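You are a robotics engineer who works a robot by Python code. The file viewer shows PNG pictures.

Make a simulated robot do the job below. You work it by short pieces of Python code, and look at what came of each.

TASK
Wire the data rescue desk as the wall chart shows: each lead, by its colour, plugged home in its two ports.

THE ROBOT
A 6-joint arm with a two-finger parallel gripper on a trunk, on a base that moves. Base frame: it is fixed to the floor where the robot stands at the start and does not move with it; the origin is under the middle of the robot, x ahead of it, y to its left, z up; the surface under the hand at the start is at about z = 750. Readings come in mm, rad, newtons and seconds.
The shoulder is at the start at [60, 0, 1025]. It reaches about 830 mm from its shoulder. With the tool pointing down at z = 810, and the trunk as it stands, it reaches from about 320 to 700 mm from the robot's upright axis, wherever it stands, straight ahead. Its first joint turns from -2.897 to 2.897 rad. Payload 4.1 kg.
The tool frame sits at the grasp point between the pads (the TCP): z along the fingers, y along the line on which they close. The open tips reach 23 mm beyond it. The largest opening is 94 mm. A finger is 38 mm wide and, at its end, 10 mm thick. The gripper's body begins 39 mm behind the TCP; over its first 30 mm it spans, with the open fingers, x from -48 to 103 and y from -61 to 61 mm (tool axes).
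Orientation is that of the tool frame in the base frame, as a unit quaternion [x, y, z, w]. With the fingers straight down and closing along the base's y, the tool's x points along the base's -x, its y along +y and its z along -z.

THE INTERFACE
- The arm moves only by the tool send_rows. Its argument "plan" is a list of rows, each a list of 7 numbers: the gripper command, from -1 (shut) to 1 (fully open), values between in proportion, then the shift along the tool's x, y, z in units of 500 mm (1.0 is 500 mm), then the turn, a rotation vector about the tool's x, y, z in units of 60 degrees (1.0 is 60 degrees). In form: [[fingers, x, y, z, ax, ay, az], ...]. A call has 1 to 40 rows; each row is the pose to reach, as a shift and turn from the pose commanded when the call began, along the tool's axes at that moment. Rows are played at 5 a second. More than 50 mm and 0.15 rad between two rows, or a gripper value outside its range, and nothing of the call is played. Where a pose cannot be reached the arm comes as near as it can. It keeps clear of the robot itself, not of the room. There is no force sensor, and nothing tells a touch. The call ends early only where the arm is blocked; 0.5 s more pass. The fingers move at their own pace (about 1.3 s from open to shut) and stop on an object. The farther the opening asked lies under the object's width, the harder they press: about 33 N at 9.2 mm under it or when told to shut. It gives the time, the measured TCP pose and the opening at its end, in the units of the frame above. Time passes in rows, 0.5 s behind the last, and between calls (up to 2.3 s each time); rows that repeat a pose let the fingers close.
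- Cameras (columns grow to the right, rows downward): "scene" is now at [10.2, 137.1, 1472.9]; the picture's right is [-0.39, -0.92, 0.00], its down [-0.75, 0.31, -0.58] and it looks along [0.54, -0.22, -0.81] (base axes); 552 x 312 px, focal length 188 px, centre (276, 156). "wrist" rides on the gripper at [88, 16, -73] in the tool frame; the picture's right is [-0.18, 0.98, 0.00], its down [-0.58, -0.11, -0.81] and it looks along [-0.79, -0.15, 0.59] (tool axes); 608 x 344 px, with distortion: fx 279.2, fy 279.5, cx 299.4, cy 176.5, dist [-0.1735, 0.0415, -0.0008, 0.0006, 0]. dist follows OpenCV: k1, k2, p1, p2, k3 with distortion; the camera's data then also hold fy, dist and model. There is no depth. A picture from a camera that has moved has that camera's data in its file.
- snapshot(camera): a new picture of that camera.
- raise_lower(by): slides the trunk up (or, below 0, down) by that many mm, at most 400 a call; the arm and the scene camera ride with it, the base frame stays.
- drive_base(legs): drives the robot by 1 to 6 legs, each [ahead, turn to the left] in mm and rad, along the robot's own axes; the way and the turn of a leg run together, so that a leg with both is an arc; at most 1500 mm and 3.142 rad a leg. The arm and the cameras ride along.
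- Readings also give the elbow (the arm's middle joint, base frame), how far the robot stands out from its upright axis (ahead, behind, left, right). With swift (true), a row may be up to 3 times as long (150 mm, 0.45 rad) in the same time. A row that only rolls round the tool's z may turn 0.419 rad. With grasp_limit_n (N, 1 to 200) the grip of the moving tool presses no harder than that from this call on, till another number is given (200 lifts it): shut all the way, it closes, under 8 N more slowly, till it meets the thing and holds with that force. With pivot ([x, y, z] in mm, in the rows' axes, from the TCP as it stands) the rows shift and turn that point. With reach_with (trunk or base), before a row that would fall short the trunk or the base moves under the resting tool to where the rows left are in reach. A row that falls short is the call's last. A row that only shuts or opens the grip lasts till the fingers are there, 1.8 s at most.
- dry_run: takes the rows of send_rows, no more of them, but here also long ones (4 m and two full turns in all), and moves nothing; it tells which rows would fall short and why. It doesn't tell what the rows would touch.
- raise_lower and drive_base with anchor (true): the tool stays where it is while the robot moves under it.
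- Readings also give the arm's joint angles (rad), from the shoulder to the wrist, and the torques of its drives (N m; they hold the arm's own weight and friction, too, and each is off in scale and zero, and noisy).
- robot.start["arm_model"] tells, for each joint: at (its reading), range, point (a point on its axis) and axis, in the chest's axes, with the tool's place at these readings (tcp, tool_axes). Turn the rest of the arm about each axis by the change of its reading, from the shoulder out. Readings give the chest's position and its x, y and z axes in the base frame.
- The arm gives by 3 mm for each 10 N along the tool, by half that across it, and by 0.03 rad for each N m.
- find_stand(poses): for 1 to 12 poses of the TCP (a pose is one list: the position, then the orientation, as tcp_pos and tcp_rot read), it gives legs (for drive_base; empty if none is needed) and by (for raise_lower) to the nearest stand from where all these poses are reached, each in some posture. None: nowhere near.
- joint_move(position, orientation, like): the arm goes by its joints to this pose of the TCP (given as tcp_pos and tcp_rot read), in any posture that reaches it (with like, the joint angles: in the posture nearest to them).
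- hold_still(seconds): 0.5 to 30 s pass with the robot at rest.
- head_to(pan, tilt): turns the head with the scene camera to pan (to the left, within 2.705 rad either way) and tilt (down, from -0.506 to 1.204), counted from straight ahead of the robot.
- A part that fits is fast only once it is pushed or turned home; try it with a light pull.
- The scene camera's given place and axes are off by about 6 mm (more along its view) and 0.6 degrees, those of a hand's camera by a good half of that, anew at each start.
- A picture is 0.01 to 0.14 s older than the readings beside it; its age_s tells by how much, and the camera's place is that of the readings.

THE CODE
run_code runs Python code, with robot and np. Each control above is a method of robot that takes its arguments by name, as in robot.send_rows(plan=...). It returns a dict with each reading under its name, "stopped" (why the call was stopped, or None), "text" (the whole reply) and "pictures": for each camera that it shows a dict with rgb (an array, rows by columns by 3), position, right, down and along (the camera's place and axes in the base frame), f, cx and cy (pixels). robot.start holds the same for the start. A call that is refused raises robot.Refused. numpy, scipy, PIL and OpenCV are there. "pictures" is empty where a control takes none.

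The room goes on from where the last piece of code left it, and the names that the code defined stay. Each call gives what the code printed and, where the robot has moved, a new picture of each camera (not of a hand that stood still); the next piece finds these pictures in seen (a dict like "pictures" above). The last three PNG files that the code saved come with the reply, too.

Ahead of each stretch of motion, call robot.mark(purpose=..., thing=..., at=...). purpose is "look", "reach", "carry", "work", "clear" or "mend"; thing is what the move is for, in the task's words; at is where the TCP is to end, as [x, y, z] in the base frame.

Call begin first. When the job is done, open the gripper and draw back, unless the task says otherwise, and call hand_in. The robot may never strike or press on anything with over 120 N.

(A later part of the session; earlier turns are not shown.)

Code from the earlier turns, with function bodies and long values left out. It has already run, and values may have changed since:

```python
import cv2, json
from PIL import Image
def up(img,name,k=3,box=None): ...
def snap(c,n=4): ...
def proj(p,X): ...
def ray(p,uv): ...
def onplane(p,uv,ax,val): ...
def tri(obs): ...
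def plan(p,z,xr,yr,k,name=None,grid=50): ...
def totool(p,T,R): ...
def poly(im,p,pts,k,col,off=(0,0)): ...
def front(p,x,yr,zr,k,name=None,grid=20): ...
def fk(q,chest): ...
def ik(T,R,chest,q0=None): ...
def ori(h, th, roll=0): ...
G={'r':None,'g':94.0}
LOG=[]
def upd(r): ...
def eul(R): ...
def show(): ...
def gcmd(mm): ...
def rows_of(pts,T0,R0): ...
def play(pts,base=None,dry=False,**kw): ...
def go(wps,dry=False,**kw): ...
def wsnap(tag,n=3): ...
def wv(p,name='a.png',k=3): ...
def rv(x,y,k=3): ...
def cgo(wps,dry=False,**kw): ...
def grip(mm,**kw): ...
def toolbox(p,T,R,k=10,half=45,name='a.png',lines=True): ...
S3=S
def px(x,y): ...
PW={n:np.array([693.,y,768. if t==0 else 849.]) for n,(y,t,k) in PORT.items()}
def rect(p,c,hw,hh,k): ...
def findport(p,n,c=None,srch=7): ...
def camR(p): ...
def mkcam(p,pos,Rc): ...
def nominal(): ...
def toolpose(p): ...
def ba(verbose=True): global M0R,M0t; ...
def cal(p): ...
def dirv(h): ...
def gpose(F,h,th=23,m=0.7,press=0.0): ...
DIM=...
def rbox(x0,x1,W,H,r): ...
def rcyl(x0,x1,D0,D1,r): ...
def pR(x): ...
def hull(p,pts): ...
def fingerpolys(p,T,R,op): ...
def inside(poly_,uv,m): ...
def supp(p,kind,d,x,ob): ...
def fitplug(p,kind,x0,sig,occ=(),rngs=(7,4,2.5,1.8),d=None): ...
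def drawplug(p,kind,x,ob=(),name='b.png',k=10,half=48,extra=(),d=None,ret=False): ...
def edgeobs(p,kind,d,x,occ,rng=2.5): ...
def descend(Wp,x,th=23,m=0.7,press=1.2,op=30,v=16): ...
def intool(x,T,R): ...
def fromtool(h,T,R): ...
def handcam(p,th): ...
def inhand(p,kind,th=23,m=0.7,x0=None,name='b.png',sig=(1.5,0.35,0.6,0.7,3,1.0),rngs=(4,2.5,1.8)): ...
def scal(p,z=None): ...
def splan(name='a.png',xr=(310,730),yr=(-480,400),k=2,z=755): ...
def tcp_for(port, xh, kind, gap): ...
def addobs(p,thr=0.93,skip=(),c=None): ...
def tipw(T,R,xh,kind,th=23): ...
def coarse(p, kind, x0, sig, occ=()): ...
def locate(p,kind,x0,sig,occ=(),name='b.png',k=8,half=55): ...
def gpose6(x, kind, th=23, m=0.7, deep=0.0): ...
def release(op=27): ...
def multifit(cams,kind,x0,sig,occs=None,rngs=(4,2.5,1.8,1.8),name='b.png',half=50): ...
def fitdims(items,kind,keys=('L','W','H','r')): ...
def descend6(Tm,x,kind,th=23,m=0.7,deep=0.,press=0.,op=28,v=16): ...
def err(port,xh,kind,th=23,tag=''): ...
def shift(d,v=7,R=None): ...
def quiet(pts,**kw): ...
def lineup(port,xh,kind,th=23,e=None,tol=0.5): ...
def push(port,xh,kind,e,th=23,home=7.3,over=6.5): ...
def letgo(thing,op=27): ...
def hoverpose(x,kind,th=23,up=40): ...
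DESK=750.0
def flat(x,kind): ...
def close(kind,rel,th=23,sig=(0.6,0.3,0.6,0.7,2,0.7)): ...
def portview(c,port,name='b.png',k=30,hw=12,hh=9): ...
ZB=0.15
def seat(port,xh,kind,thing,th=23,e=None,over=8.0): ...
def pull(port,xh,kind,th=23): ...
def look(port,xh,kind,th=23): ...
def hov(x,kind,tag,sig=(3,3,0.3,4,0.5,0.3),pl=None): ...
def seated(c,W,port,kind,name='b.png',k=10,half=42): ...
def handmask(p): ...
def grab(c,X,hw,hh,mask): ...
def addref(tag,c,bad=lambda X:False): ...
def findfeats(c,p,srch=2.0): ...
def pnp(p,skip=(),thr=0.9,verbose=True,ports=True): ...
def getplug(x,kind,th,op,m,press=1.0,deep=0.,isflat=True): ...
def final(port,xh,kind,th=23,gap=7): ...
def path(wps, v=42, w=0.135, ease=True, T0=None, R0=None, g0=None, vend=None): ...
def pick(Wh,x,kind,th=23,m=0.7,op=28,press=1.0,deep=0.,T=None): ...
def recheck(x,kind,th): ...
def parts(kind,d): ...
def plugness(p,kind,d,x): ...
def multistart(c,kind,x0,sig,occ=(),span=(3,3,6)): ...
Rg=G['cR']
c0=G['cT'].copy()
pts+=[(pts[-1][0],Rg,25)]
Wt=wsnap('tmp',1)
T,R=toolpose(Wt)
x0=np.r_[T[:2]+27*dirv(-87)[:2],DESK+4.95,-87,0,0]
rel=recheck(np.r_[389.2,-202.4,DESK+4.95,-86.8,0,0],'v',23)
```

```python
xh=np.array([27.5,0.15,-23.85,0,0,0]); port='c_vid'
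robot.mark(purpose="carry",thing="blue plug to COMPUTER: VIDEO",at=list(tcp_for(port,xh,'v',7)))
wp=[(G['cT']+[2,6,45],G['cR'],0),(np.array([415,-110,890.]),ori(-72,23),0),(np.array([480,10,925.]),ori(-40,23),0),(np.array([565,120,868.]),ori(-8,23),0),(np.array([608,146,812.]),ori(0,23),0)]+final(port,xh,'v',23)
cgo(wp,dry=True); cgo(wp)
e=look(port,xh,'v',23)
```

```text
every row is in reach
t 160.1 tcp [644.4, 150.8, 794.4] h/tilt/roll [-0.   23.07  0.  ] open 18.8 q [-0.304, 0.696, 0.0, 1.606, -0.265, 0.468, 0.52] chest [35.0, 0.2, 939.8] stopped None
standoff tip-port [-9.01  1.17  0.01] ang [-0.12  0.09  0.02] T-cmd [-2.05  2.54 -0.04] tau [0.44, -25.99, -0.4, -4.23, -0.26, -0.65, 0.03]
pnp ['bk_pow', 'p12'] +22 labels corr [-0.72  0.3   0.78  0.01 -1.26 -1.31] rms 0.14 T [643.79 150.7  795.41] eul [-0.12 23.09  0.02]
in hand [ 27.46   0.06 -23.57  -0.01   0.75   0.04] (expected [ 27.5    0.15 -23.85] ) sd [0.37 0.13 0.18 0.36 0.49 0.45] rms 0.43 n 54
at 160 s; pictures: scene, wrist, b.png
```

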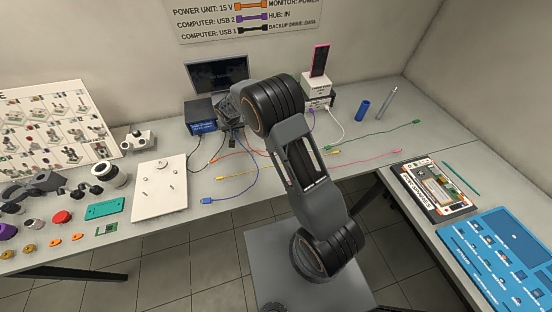

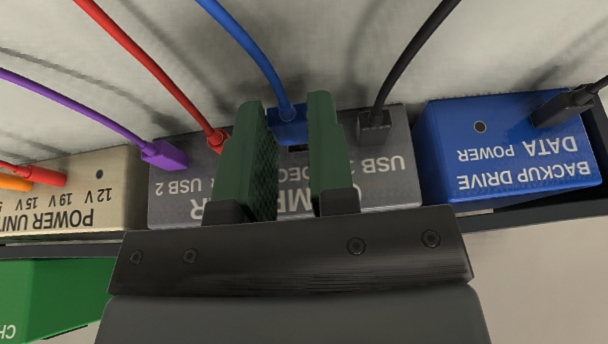

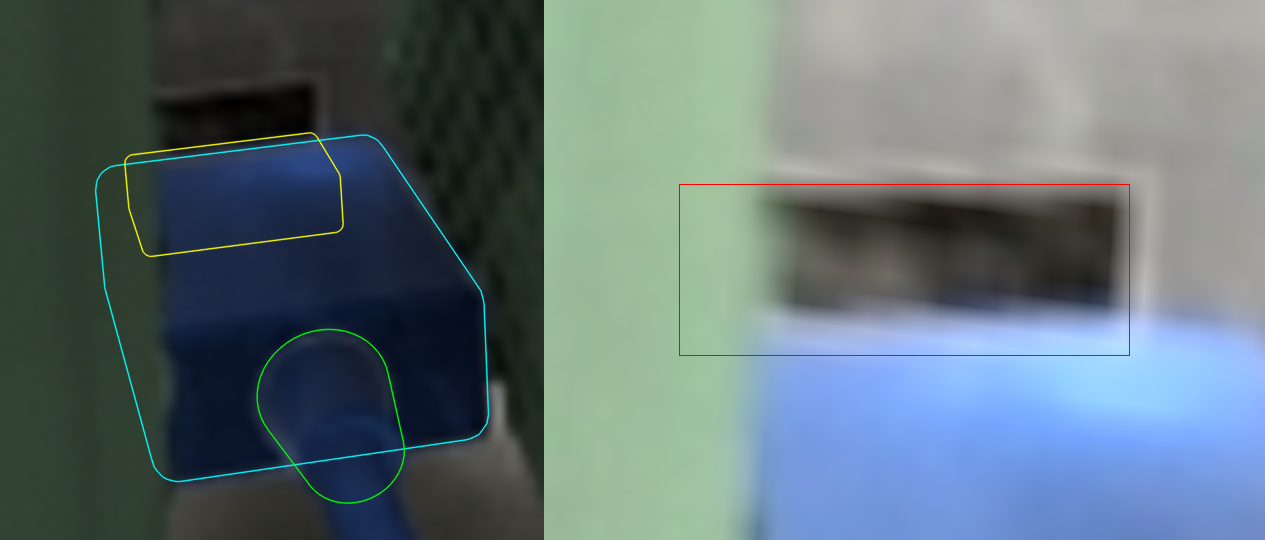

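```python
print(ZB)
e=e+np.array([0,-0.05,0.15]); xh=np.array([27.5,0.1,-23.7,0,0,0])
ok=seat(port,xh,'v',"blue plug in COMPUTER: VIDEO",th=23,e=e)
seated(G['c'],G['W'],port,'v')
```

```text
0.15
lined tip-port [-2.17 -1.08  0.99] ang [-0.17  0.1  -0.01] T-cmd [-1.72  1.5   0.8 ] tau [-0.41, -26.02, -0.18, -4.52, -0.24, -0.62, 0.06]
lined tip-port [-0.29  0.    0.27] ang [-0.15  0.12  0.  ] T-cmd [-0.82  1.49  0.91] tau [-0.26, -26.29, -0.12, -4.16, -0.25, -0.62, 0.03]
pushed tip-port [8.5  0.28 0.25] ang [-0.08 -0.57 -0.12] T-cmd [-8.33  1.77  1.61] tau [3.95, -30.42, -0.21, -9.41, -1.03, -5.1, 0.02]
pulled tip-port [8.42 0.26 0.3 ] ang [-0.05  0.05  0.05] T-cmd [0.84 1.66 1.08] tau [-1.42, -27.63, -0.25, -4.2, -0.01, -0.37, 0.04]
HOLDS
c_vid front-port [0.56 0.   0.12] ang [ 0.44  2.14 -0.19] sd [0.79 0.24 0.25 0.75 1.   1.15] rms 0.42 n 55
at 163 s; pictures: scene, wrist, b.png
```

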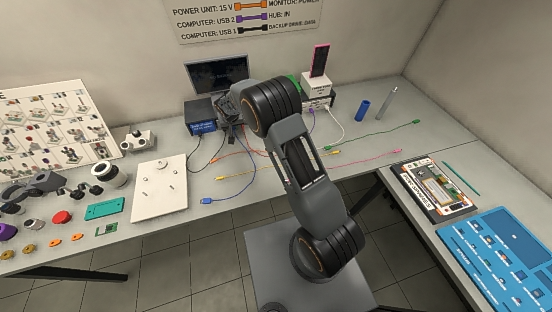

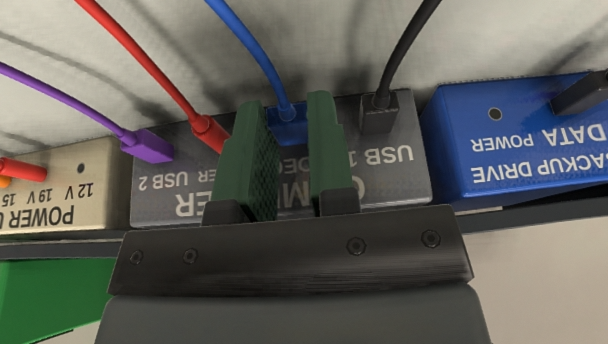

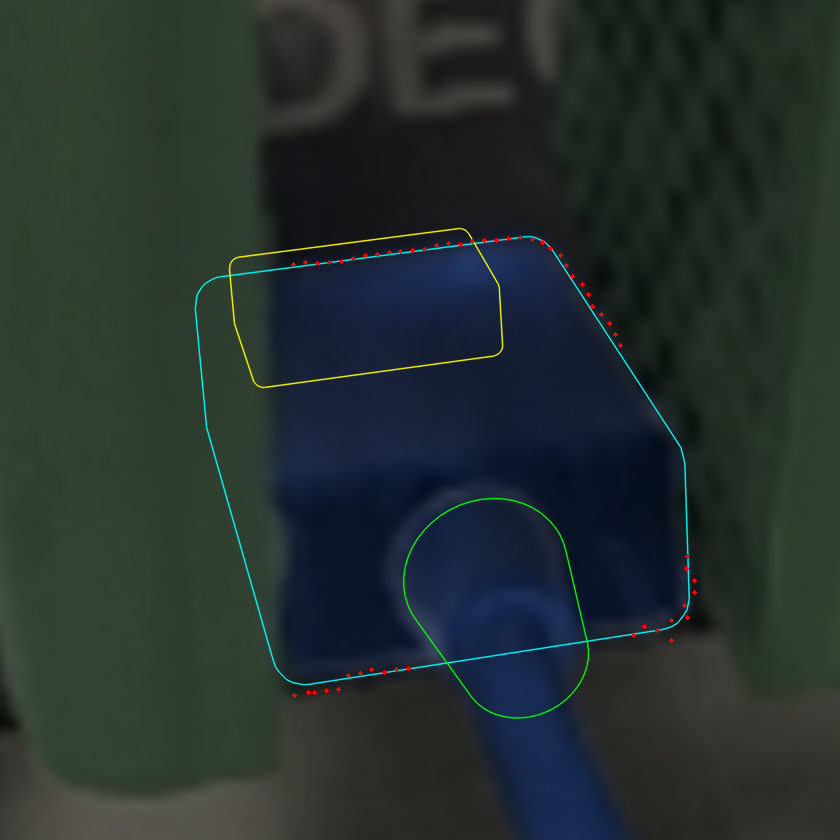

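```python
G['cT']=G['cT']+np.array([-1.7,0,0.8])
S=splan(xr=(310,730),yr=(-60,400),k=2.6)
```

```text
at 163 s; pictures: a.png
```

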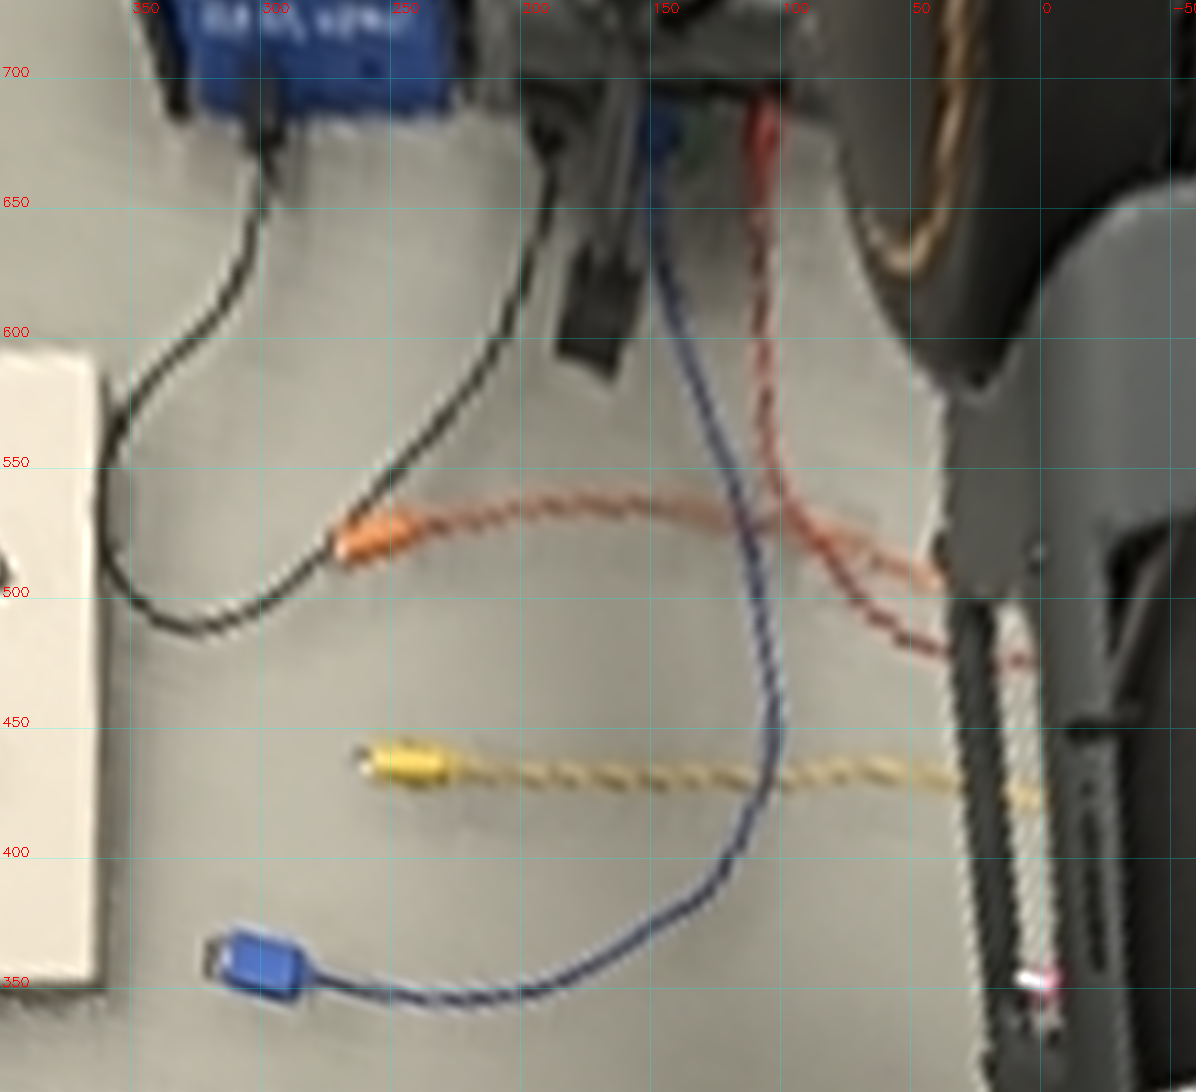

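```python
w0=letgo("blue plug in COMPUTER: VIDEO",op=28)
xo=flat([519.5,270,0,104],'b'); Th,Rh=hoverpose(xo,'b',12)
robot.mark(purpose="reach",thing="orange lead's free plug",at=list(Th))
wp=[w0,(np.array([600,170,845.]),ori(12,21),20),(Th+[22,-22,18],ori(75,14),20),(Th+[0,-1.4,0],Rh,20)]
cgo(wp,dry=True); cgo(wp)
x=hov(xo,'b','orange L')
```

```text
every row is in reach
t 168.0 tcp [530.1, 245.2, 816.4] h/tilt/roll [104.01  12.06  -0.34] open 19.8 q [-0.44, 0.602, 0.0, 1.663, 0.278, 0.848, -1.557] chest [34.2, 1.2, 940.9] stopped None
plug [519.42 270.98 755.83 104.97   0.19  -0.  ] sd [0.13 0.39 0.29 0.3  0.48 0.01] rms 0.41 n 76
at 168 s; pictures: scene, wrist, c.png, a.png
```

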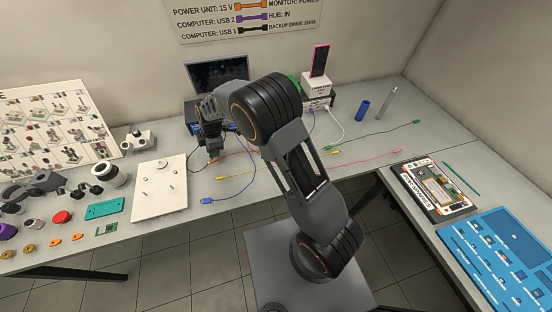

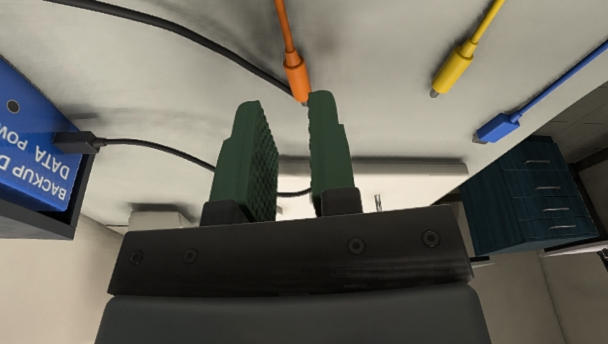

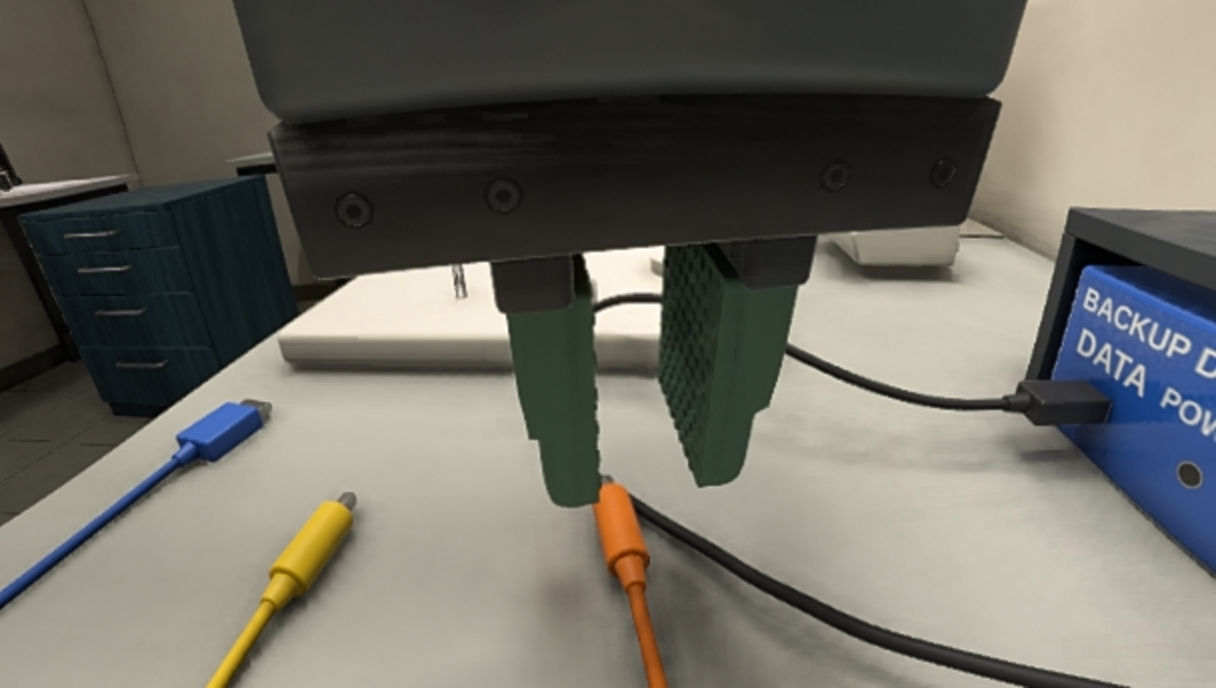

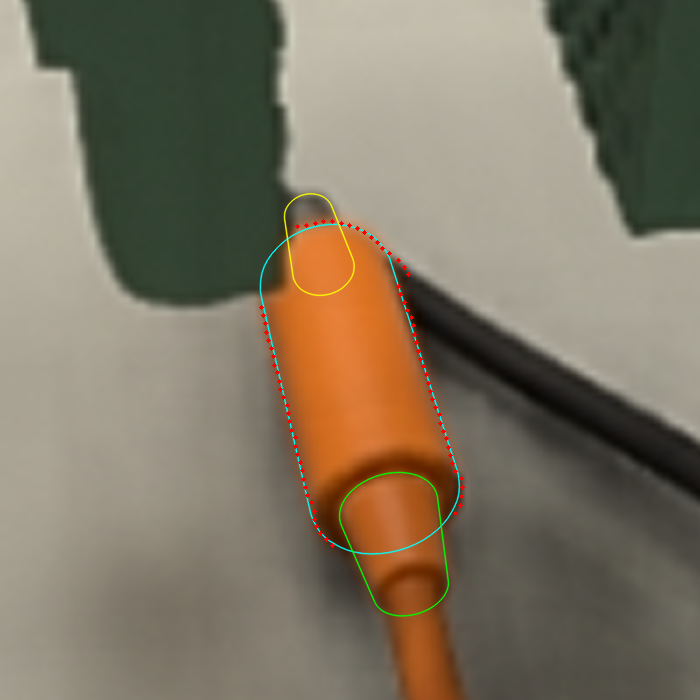

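```python
def foot(c,x,kind,th,op,m=1.0,z=752,half=45,k=9,name='a.png'):
    x=np.array(x,float); Tg,Rg=gpose6(x,kind,th,m)
    xr=(x[0]-half,x[0]+half); yr=(x[1]-half,x[1]+half); cc=x[:3]-14*dirv(x[3]); xr=(cc[0]-half,cc[0]+half); yr=(cc[1]-half,cc[1]+half)
    im=plan(c,z,xr,yr,k,None,grid=10)
    px=lambda P:np.stack([(yr[1]-P[:,1])*k,(xr[1]-P[:,0])*k],1).astype(np.int32)
    for s_ in(1,-1):
        P=Tg+np.array([[19,s_*op/2,23],[19,s_*(op/2+10),23],[-19,s_*(op/2+10),23],[-19,s_*op/2,23]])@Rg.T
        cv2.polylines(im,[px(P)],True,(0,255,0),1)
        for u in(-19,-9.5,0,9.5,19):
            Q=Tg+np.array([[u,s_*(op/2+11),23]])@Rg.T; cv2.putText(im,'%.0f'%(Q[0,2]-DESK),tuple(px(Q)[0].tolist()),0,0.45,(0,255,0),1)
    d=DIM[kind]; P=x[:3]+np.array([[0,1,0],[0,-1,0],[-1,-1,0],[-1,1,0]])*[d['L'],d['W']/2,0]@pR(x).T
    cv2.polylines(im,[px(P)],True,(255,255,0),1); Image.fromarray(im).save(name)
foot(G['ch'],flat(x,'b'),'b',12,20)
```

```text
at 168 s; pictures: a.png
```

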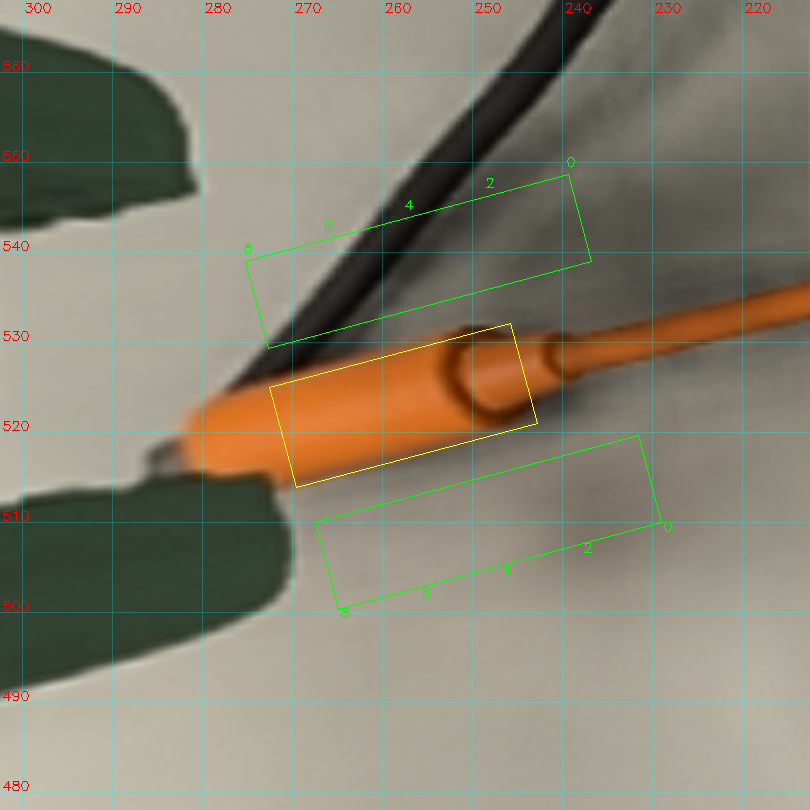

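```python
xh=getplug(x,'b',12,20,1.0); print(G['T'],G['T']-G['cT'])
```

```text
down: T [524.68 245.19 776.41] target [525.71 247.44 776.45] plug [517.58 269.76 756.07 106.28   0.53  -0.02] rel [ 25.61   0.65 -20.28] rms 0.47 open 19.8
opening 10.0
in hand [ 25.18   0.25 -20.4   -0.03   0.03   0.  ] (expected [ 25.23   0.1  -20.06] ) sd [0.38 0.21 0.29 0.6  0.8  0.01] rms 0.46 n 8
[525.8 245.6 777.2] [3.22 1.15 1.6 ]
at 170 s; pictures: scene, wrist, b.png
```

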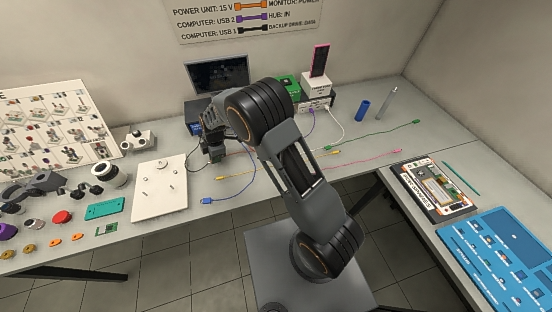

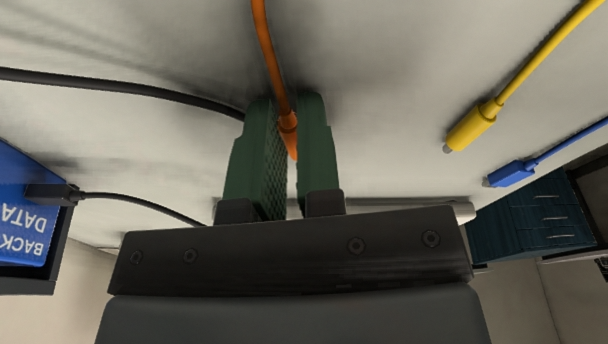

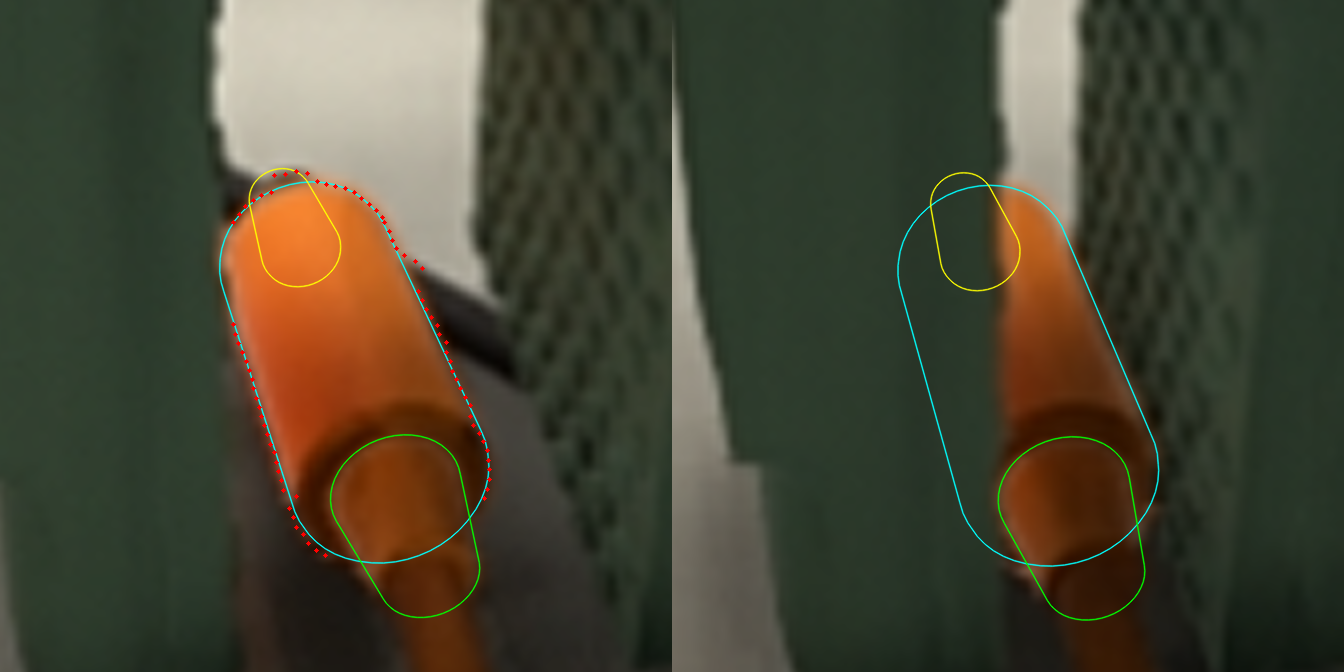

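```python
xh=np.array([25.1,0.22,-20.5,0,0,0])
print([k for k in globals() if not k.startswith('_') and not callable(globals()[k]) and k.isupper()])
P=np.array([740,150,930.])
for i,p in enumerate(LOG):
    c=cal(p); d=(P-c['position'])@c['along']
    if d<=20: continue
    uv=proj(c,P); 
    if 10<uv[0]<598 and 5<uv[1]<335:
        m=handmask(p)
        print(i,p['tag'],uv.round(),m[int(uv[1]),int(uv[0])],p['T'])
```

```text
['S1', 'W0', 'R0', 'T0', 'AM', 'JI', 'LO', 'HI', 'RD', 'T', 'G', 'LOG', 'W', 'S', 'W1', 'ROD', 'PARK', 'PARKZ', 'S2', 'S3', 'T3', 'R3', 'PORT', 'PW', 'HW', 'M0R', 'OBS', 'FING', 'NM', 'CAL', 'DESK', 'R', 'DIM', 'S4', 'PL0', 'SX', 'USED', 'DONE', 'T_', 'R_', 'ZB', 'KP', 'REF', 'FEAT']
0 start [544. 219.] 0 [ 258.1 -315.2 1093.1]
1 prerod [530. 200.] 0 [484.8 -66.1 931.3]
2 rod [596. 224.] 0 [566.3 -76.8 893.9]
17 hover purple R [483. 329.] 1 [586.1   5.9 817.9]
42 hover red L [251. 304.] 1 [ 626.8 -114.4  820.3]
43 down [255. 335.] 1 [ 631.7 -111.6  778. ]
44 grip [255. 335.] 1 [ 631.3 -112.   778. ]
at 170 s; pictures: none, as the robot has not moved
```

```python
def zoom(c,P,half,k,pts=()):
    uv=proj(c,np.array(P,float)); x0,y0=int(uv[0]-half),int(uv[1]-half)
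    M=np.float32([[k,0,-x0*k+(k-1)/2],[0,k,-y0*k+(k-1)/2]]); im=cv2.warpAffine(c['rgb'],M,(2*half*k,2*half*k),flags=cv2.INTER_CUBIC)
    for q in pts:
        u=((proj(c,np.array(q,float))-[x0,y0])*k).astype(np.int32); cv2.polylines(im,[u],False,(255,0,0),1,cv2.LINE_AA)
    print(x0,y0,k)
    return im
lines=[[(688.6,200,zz),(688.6,100,zz)] for zz in(854,880,900,920)]+[[(xx,260,930),(xx,40,930)] for xx in(700,740)]
a=zoom(cal(LOG[0]),(720,150,900),70,5,lines)[::-1,::-1]; b=zoom(cal(LOG[1]),(720,150,900),70,5,lines)[::-1,::-1]
Image.fromarray(np.hstack([a,b])).save('a.png')
Image.fromarray(zoom(scal(S3),(720,150,900),50,9,lines)).save('b.png')
```

```text
472 132 5
461 102 5
177 53 9
at 170 s; pictures: a.png, b.png
```

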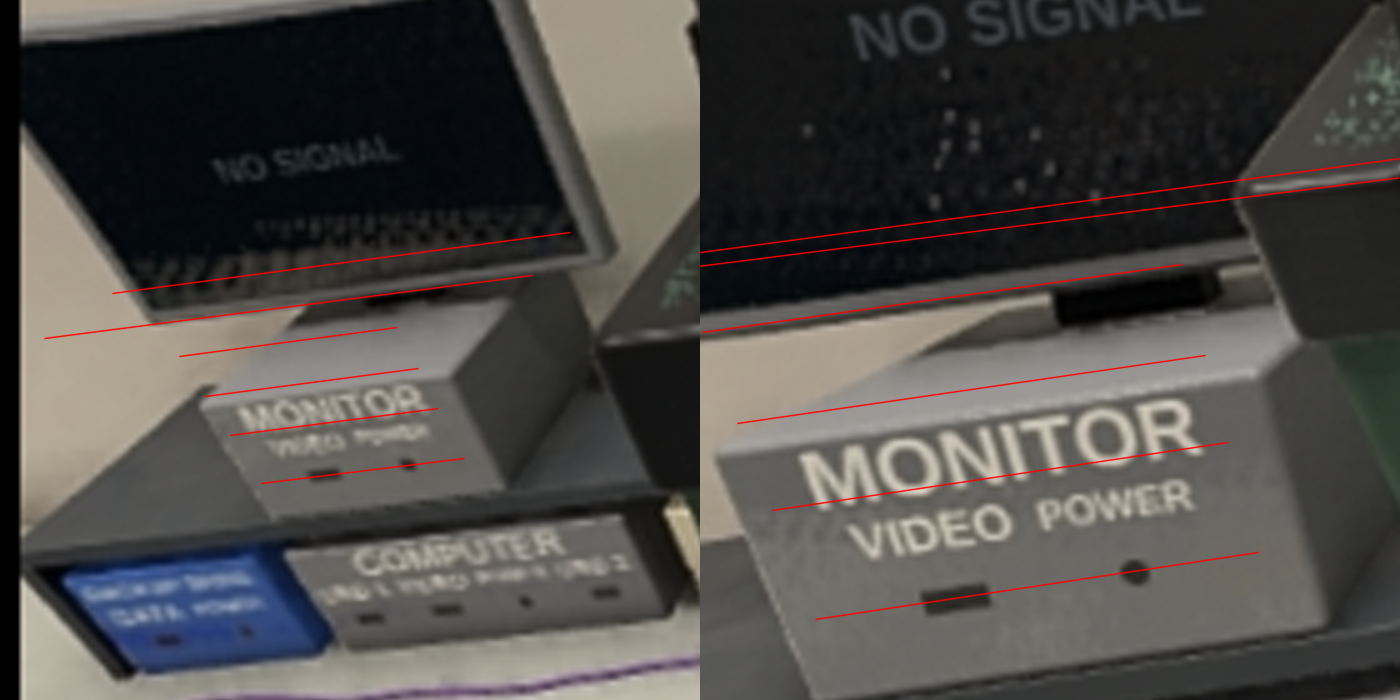

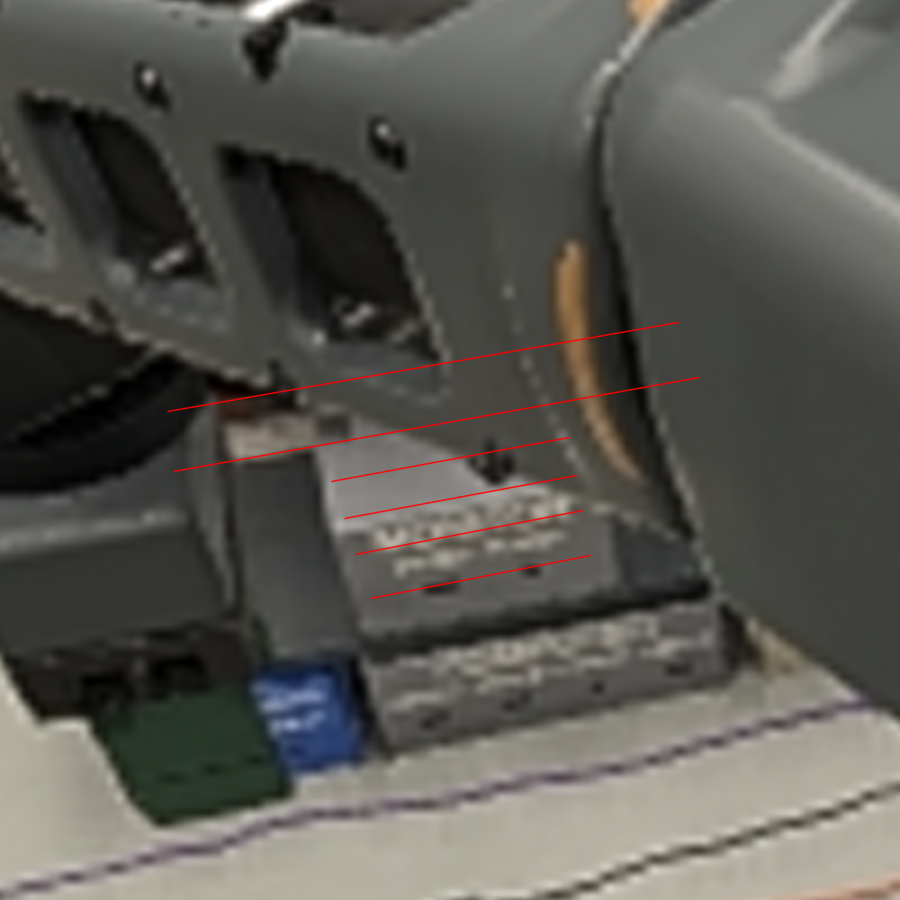

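```python
port='m_pow'
robot.mark(purpose="carry",thing="orange plug to MONITOR: POWER",at=list(tcp_for(port,xh,'b',7)))
wp=[(G['cT']+[1,-5,35],G['cR'],0),(np.array([540,200,858.]),ori(75,12),0),(np.array([572,150,878.]),ori(28,12),0),(np.array([606,130,878.]),ori(2,12),0)]+final(port,xh,'b',12)
cgo(wp,dry=True); cgo(wp)
e=look(port,xh,'b',12)
```

```text
every row is in reach
t 174.0 tcp [649.6, 129.4, 873.1] h/tilt/roll [-0.01 12.29 -0.11] open 10.0 q [-0.246, 0.644, 0.0, 1.401, -0.068, 0.89, 0.284] chest [35.2, -0.2, 939.3] stopped None
standoff tip-port [-6.18  0.53 -0.6 ] ang [-0.05  0.35 -0.03] T-cmd [ 0.69  1.87 -0.8 ] tau [0.0, -27.2, -0.21, -4.79, -0.19, -0.41, -0.04]
pnp ['bk_pow', 'p12', 'p5', 'm_vid'] +31 labels corr [-0.25 -0.22  0.07  1.96 -1.29  0.08] rms 0.17 T [648.89 129.   873.42] eul [-0.05 12.35 -0.03]
in hand [ 25.04   0.24 -20.77   0.26  -1.42   0.  ] (expected [ 25.1    0.22 -20.5 ] ) sd [0.39 0.18 0.32 0.46 1.67 0.5 ] rms 0.48 n 8
at 174 s; pictures: scene, wrist, b.png
```

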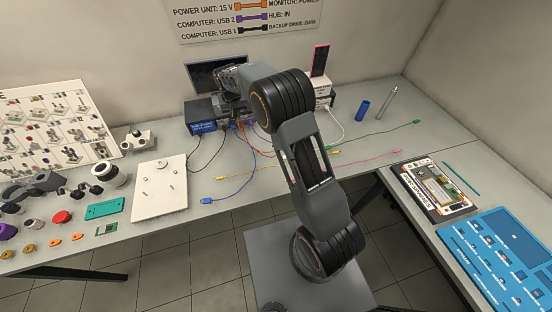

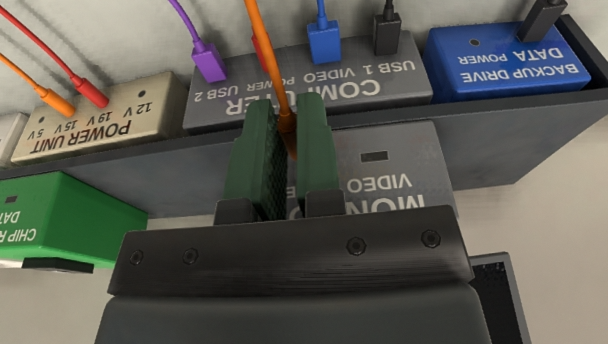

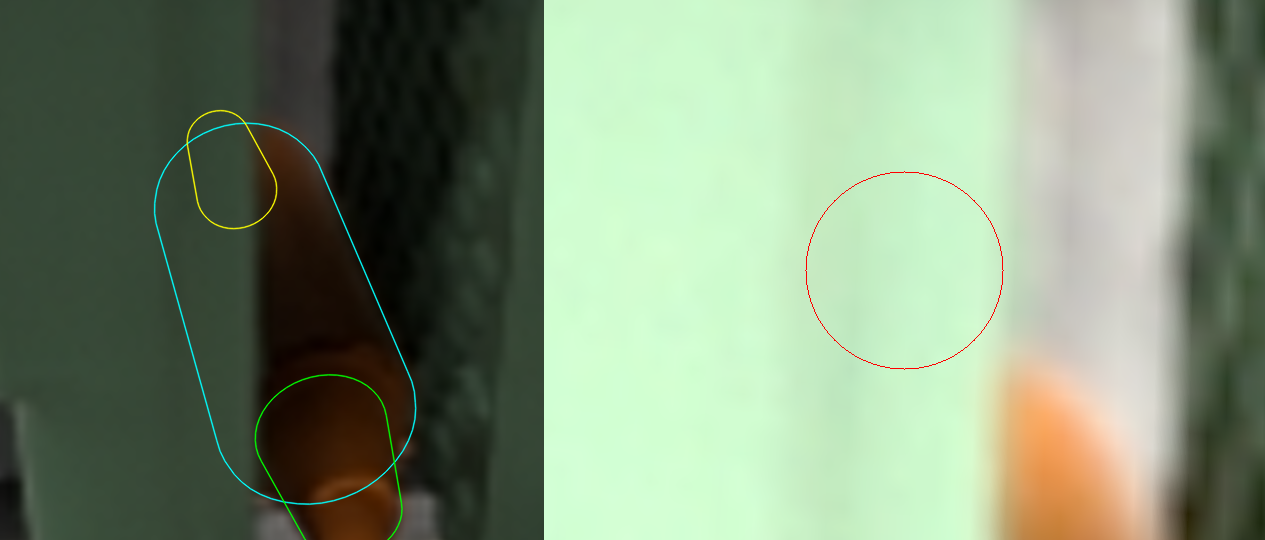

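```python
ok=seat(port,xh,'b',"orange plug in MONITOR: POWER",th=12,e=e)
x2=inhand(G['W'],'b',12,x0=xh,sig=(0.4,0.2,0.6,0.5,2,0.5),name='b.png')
```

```text
lined tip-port [-2.42 -0.24  0.43] ang [0.1  0.38 0.02] T-cmd [ 0.76  1.53 -0.55] tau [0.53, -27.06, -0.38, -5.3, -0.24, -0.41, 0.03]
pushed tip-port [7.3  0.06 0.42] ang [-0.05 -0.95 -0.21] T-cmd [-7.75  1.8   0.64] tau [2.37, -29.49, -0.36, -9.66, -0.96, -5.98, -0.01]
pulled tip-port [7.27 0.06 0.51] ang [ 0.03  0.05 -0.03] T-cmd [ 1.35  1.69 -0.05] tau [0.68, -29.36, -0.27, -5.85, -0.33, -0.94, -0.03]
HOLDS
in hand [ 25.18   0.18 -20.06   0.01  -0.21   0.  ] (expected [ 25.1    0.22 -20.5 ] ) sd [0.39 0.18 0.3  0.45 1.64 0.5 ] rms 0.08 n 7
at 177 s; pictures: scene, wrist, b.png
```

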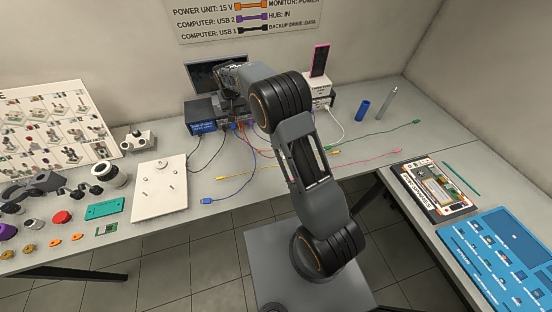

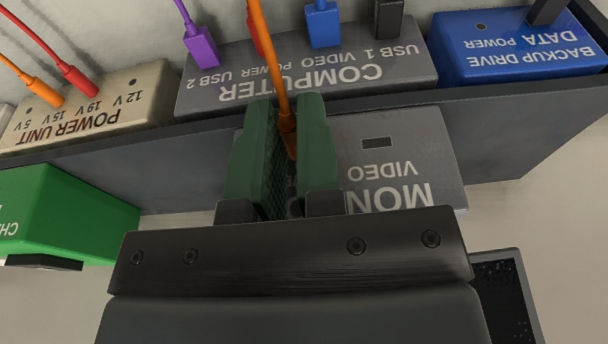

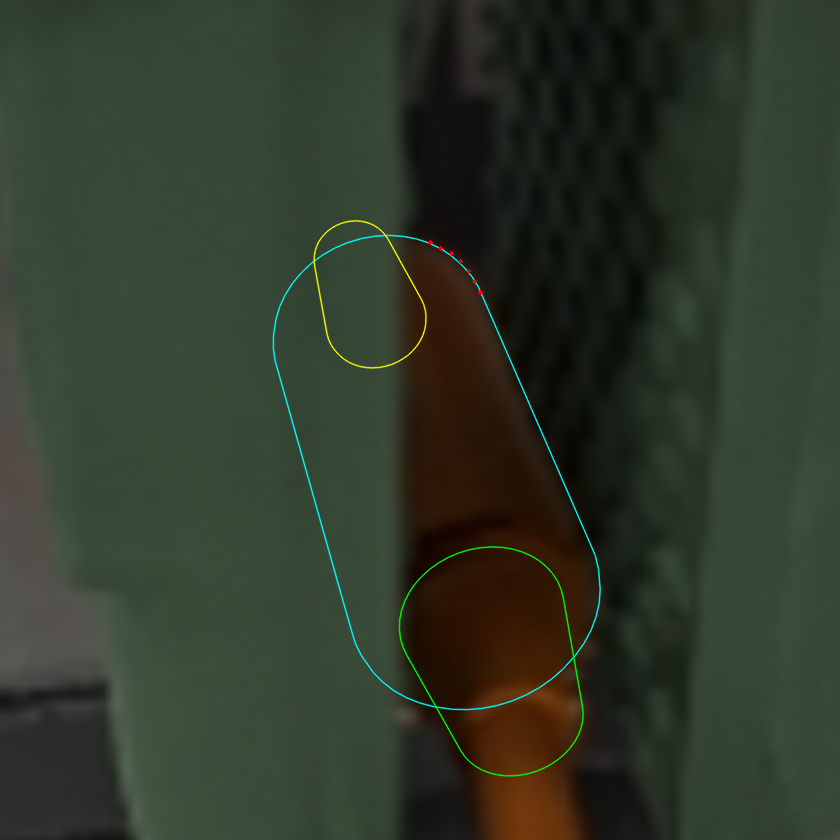

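```python
shift([-1.8,0,0],v=5); e2=err(port,xh,'b',12,'pulled more')
if e2[0]>6.8:
    w0=letgo("orange plug in MONITOR: POWER",op=30)
    W=wsnap('released m_pow'); T,R,c=pnp(W,skip=(port,)); seated(c,W,port,'b')
```

```text
pulled more tip-port [7.2  0.03 0.54] ang [0.09 0.35 0.04] T-cmd [ 2.98  1.6  -0.2 ] tau [0.78, -29.46, -0.26, -4.79, -0.27, 0.19, -0.03]
pnp ['bk_pow', 'p12', 'p5'] +30 labels corr [-0.41  0.26 -0.41  0.81 -2.2  -1.36] rms 0.17 T [659.77 128.26 875.22] eul [ 0.12 12.52  0.03]
m_pow front-port [0.81 0.14 0.21] ang [ 1.33  6.29 -0.  ] sd [0.61 0.09 0.26 0.5  1.36 0.01] rms 0.34 n 82
at 178 s; pictures: scene, wrist, b.png
```

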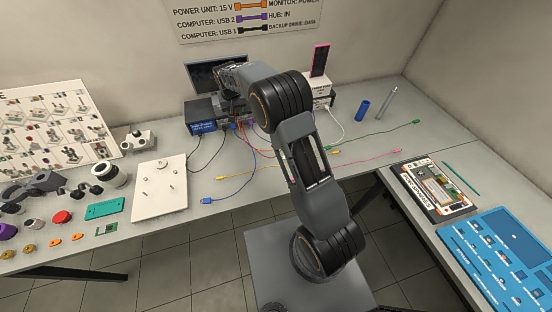

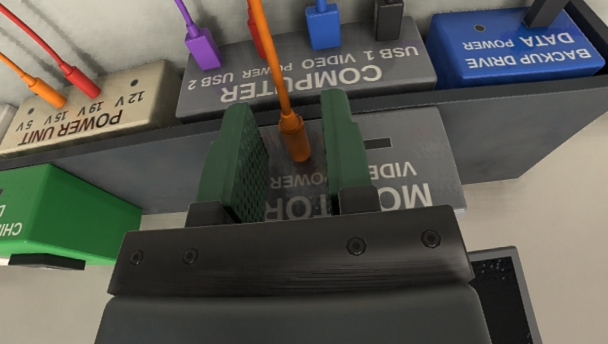

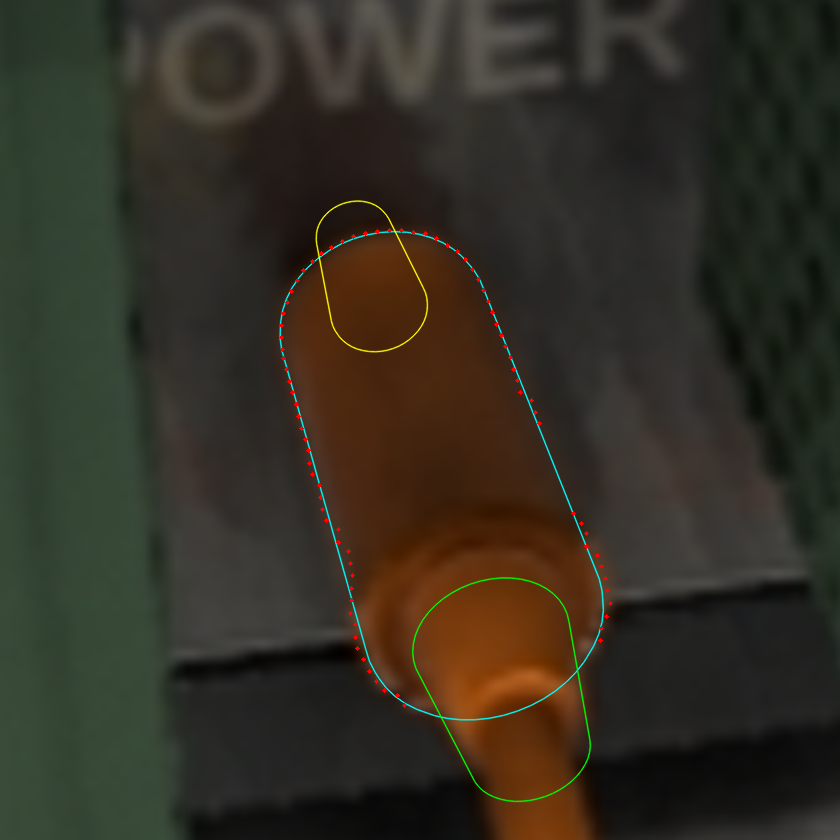

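```python
c2=dict(c); c2['rgb']=np.clip((c['rgb']/255.)**0.55*300,0,255).astype(np.uint8)
def rings(c,x,half=36,k=11):
    R=pR(x); cc=proj(c,x[:3]+R@np.array([-16,0,0.])); x0,y0=int(cc[0]-half),int(cc[1]-half)
    M=np.float32([[k,0,-x0*k+(k-1)/2],[0,k,-y0*k+(k-1)/2]]); im=cv2.warpAffine(c['rgb'],M,(2*half*k,2*half*k),flags=cv2.INTER_CUBIC)
    a=np.linspace(0,2*np.pi,40)
    for u,r_,col in((-1.0,5.6,(0,255,255)),(-26.6,5.6,(0,255,255)),(-27.65,3.8,(0,255,0)),(-36,2.8,(255,255,255))):
        P=np.stack([a*0+u,r_*np.cos(a),r_*np.sin(a)],1)@R.T+x[:3]
        cv2.polylines(im,[(((proj(c,P)-[x0,y0])*k-0.5)*16).astype(np.int32)],True,col,1,cv2.LINE_AA,4)
    return im[::-1,::-1]
Image.fromarray(np.hstack([rings(c2,np.r_[PW['m_pow'],0,0,0]),rings(c2,np.r_[PW['m_pow']+[0.8,0.14,0.21],1.3,6.3,0])])).save('a.png')
# reference: the same plug lying flat before it was gripped
Wd=[p for p in LOG if p['tag']=='down'][-1]
Image.fromarray(rings(cal(Wd),np.array([517.58,269.76,756.07,106.28,0.53,0]))).save('c.png')
```

```text
at 178 s; pictures: a.png, c.png
```

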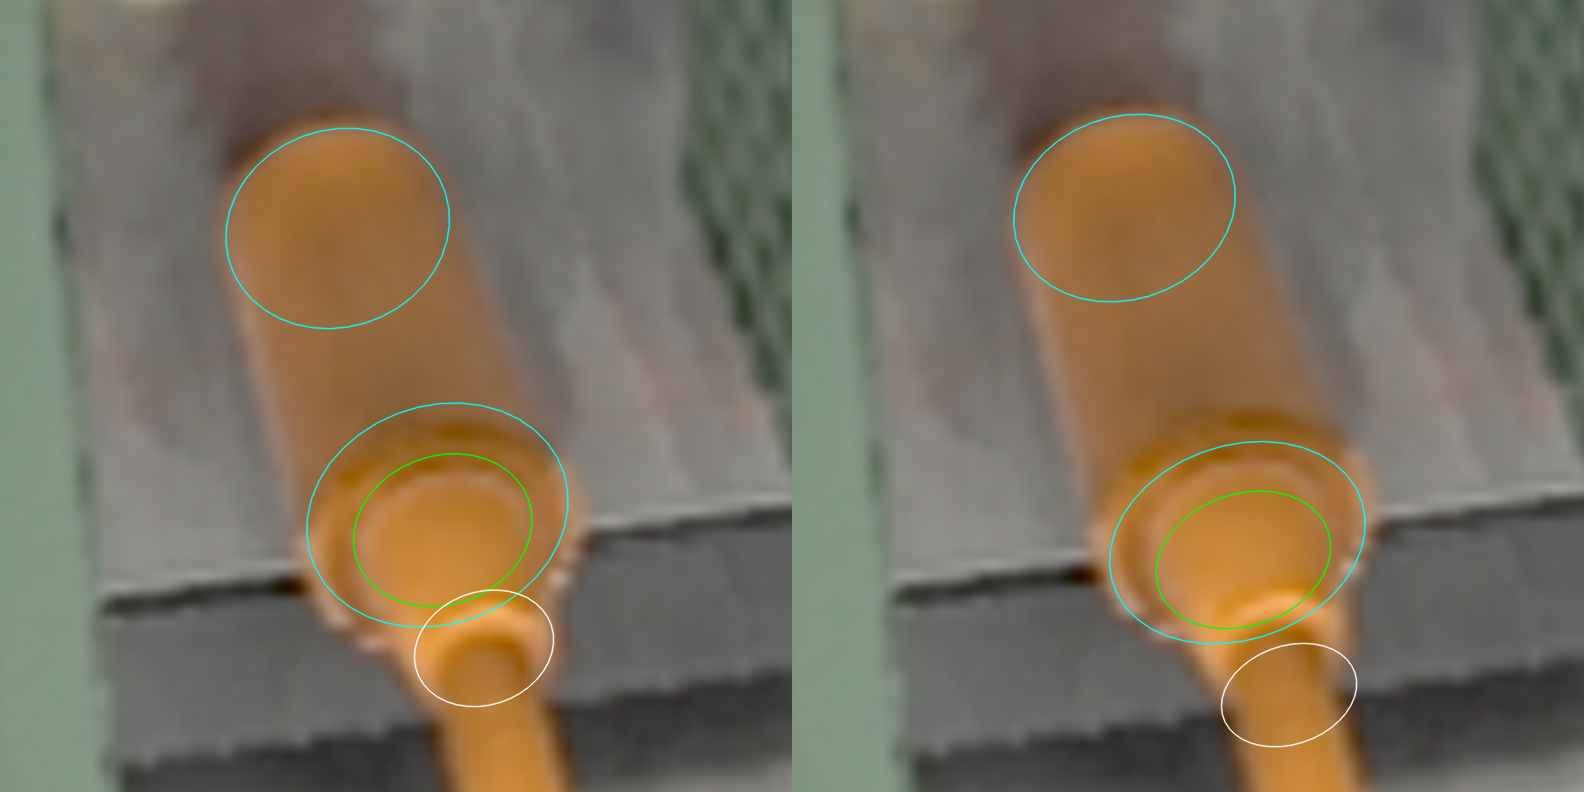

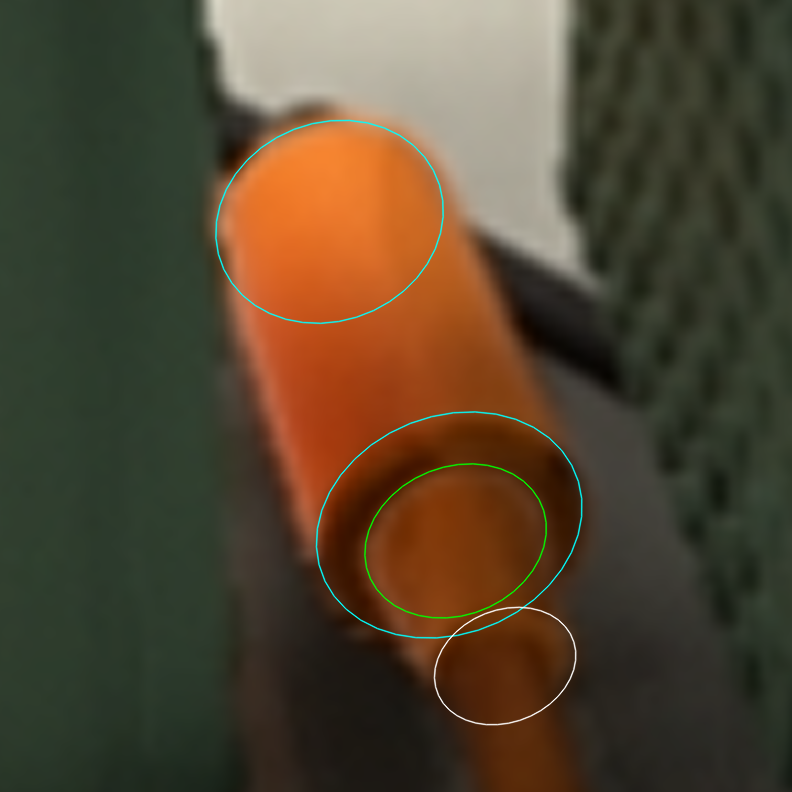

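```python
S=splan(xr=(310,730),yr=(-60,400),k=2.6)
```

```text
at 178 s; pictures: a.png
```

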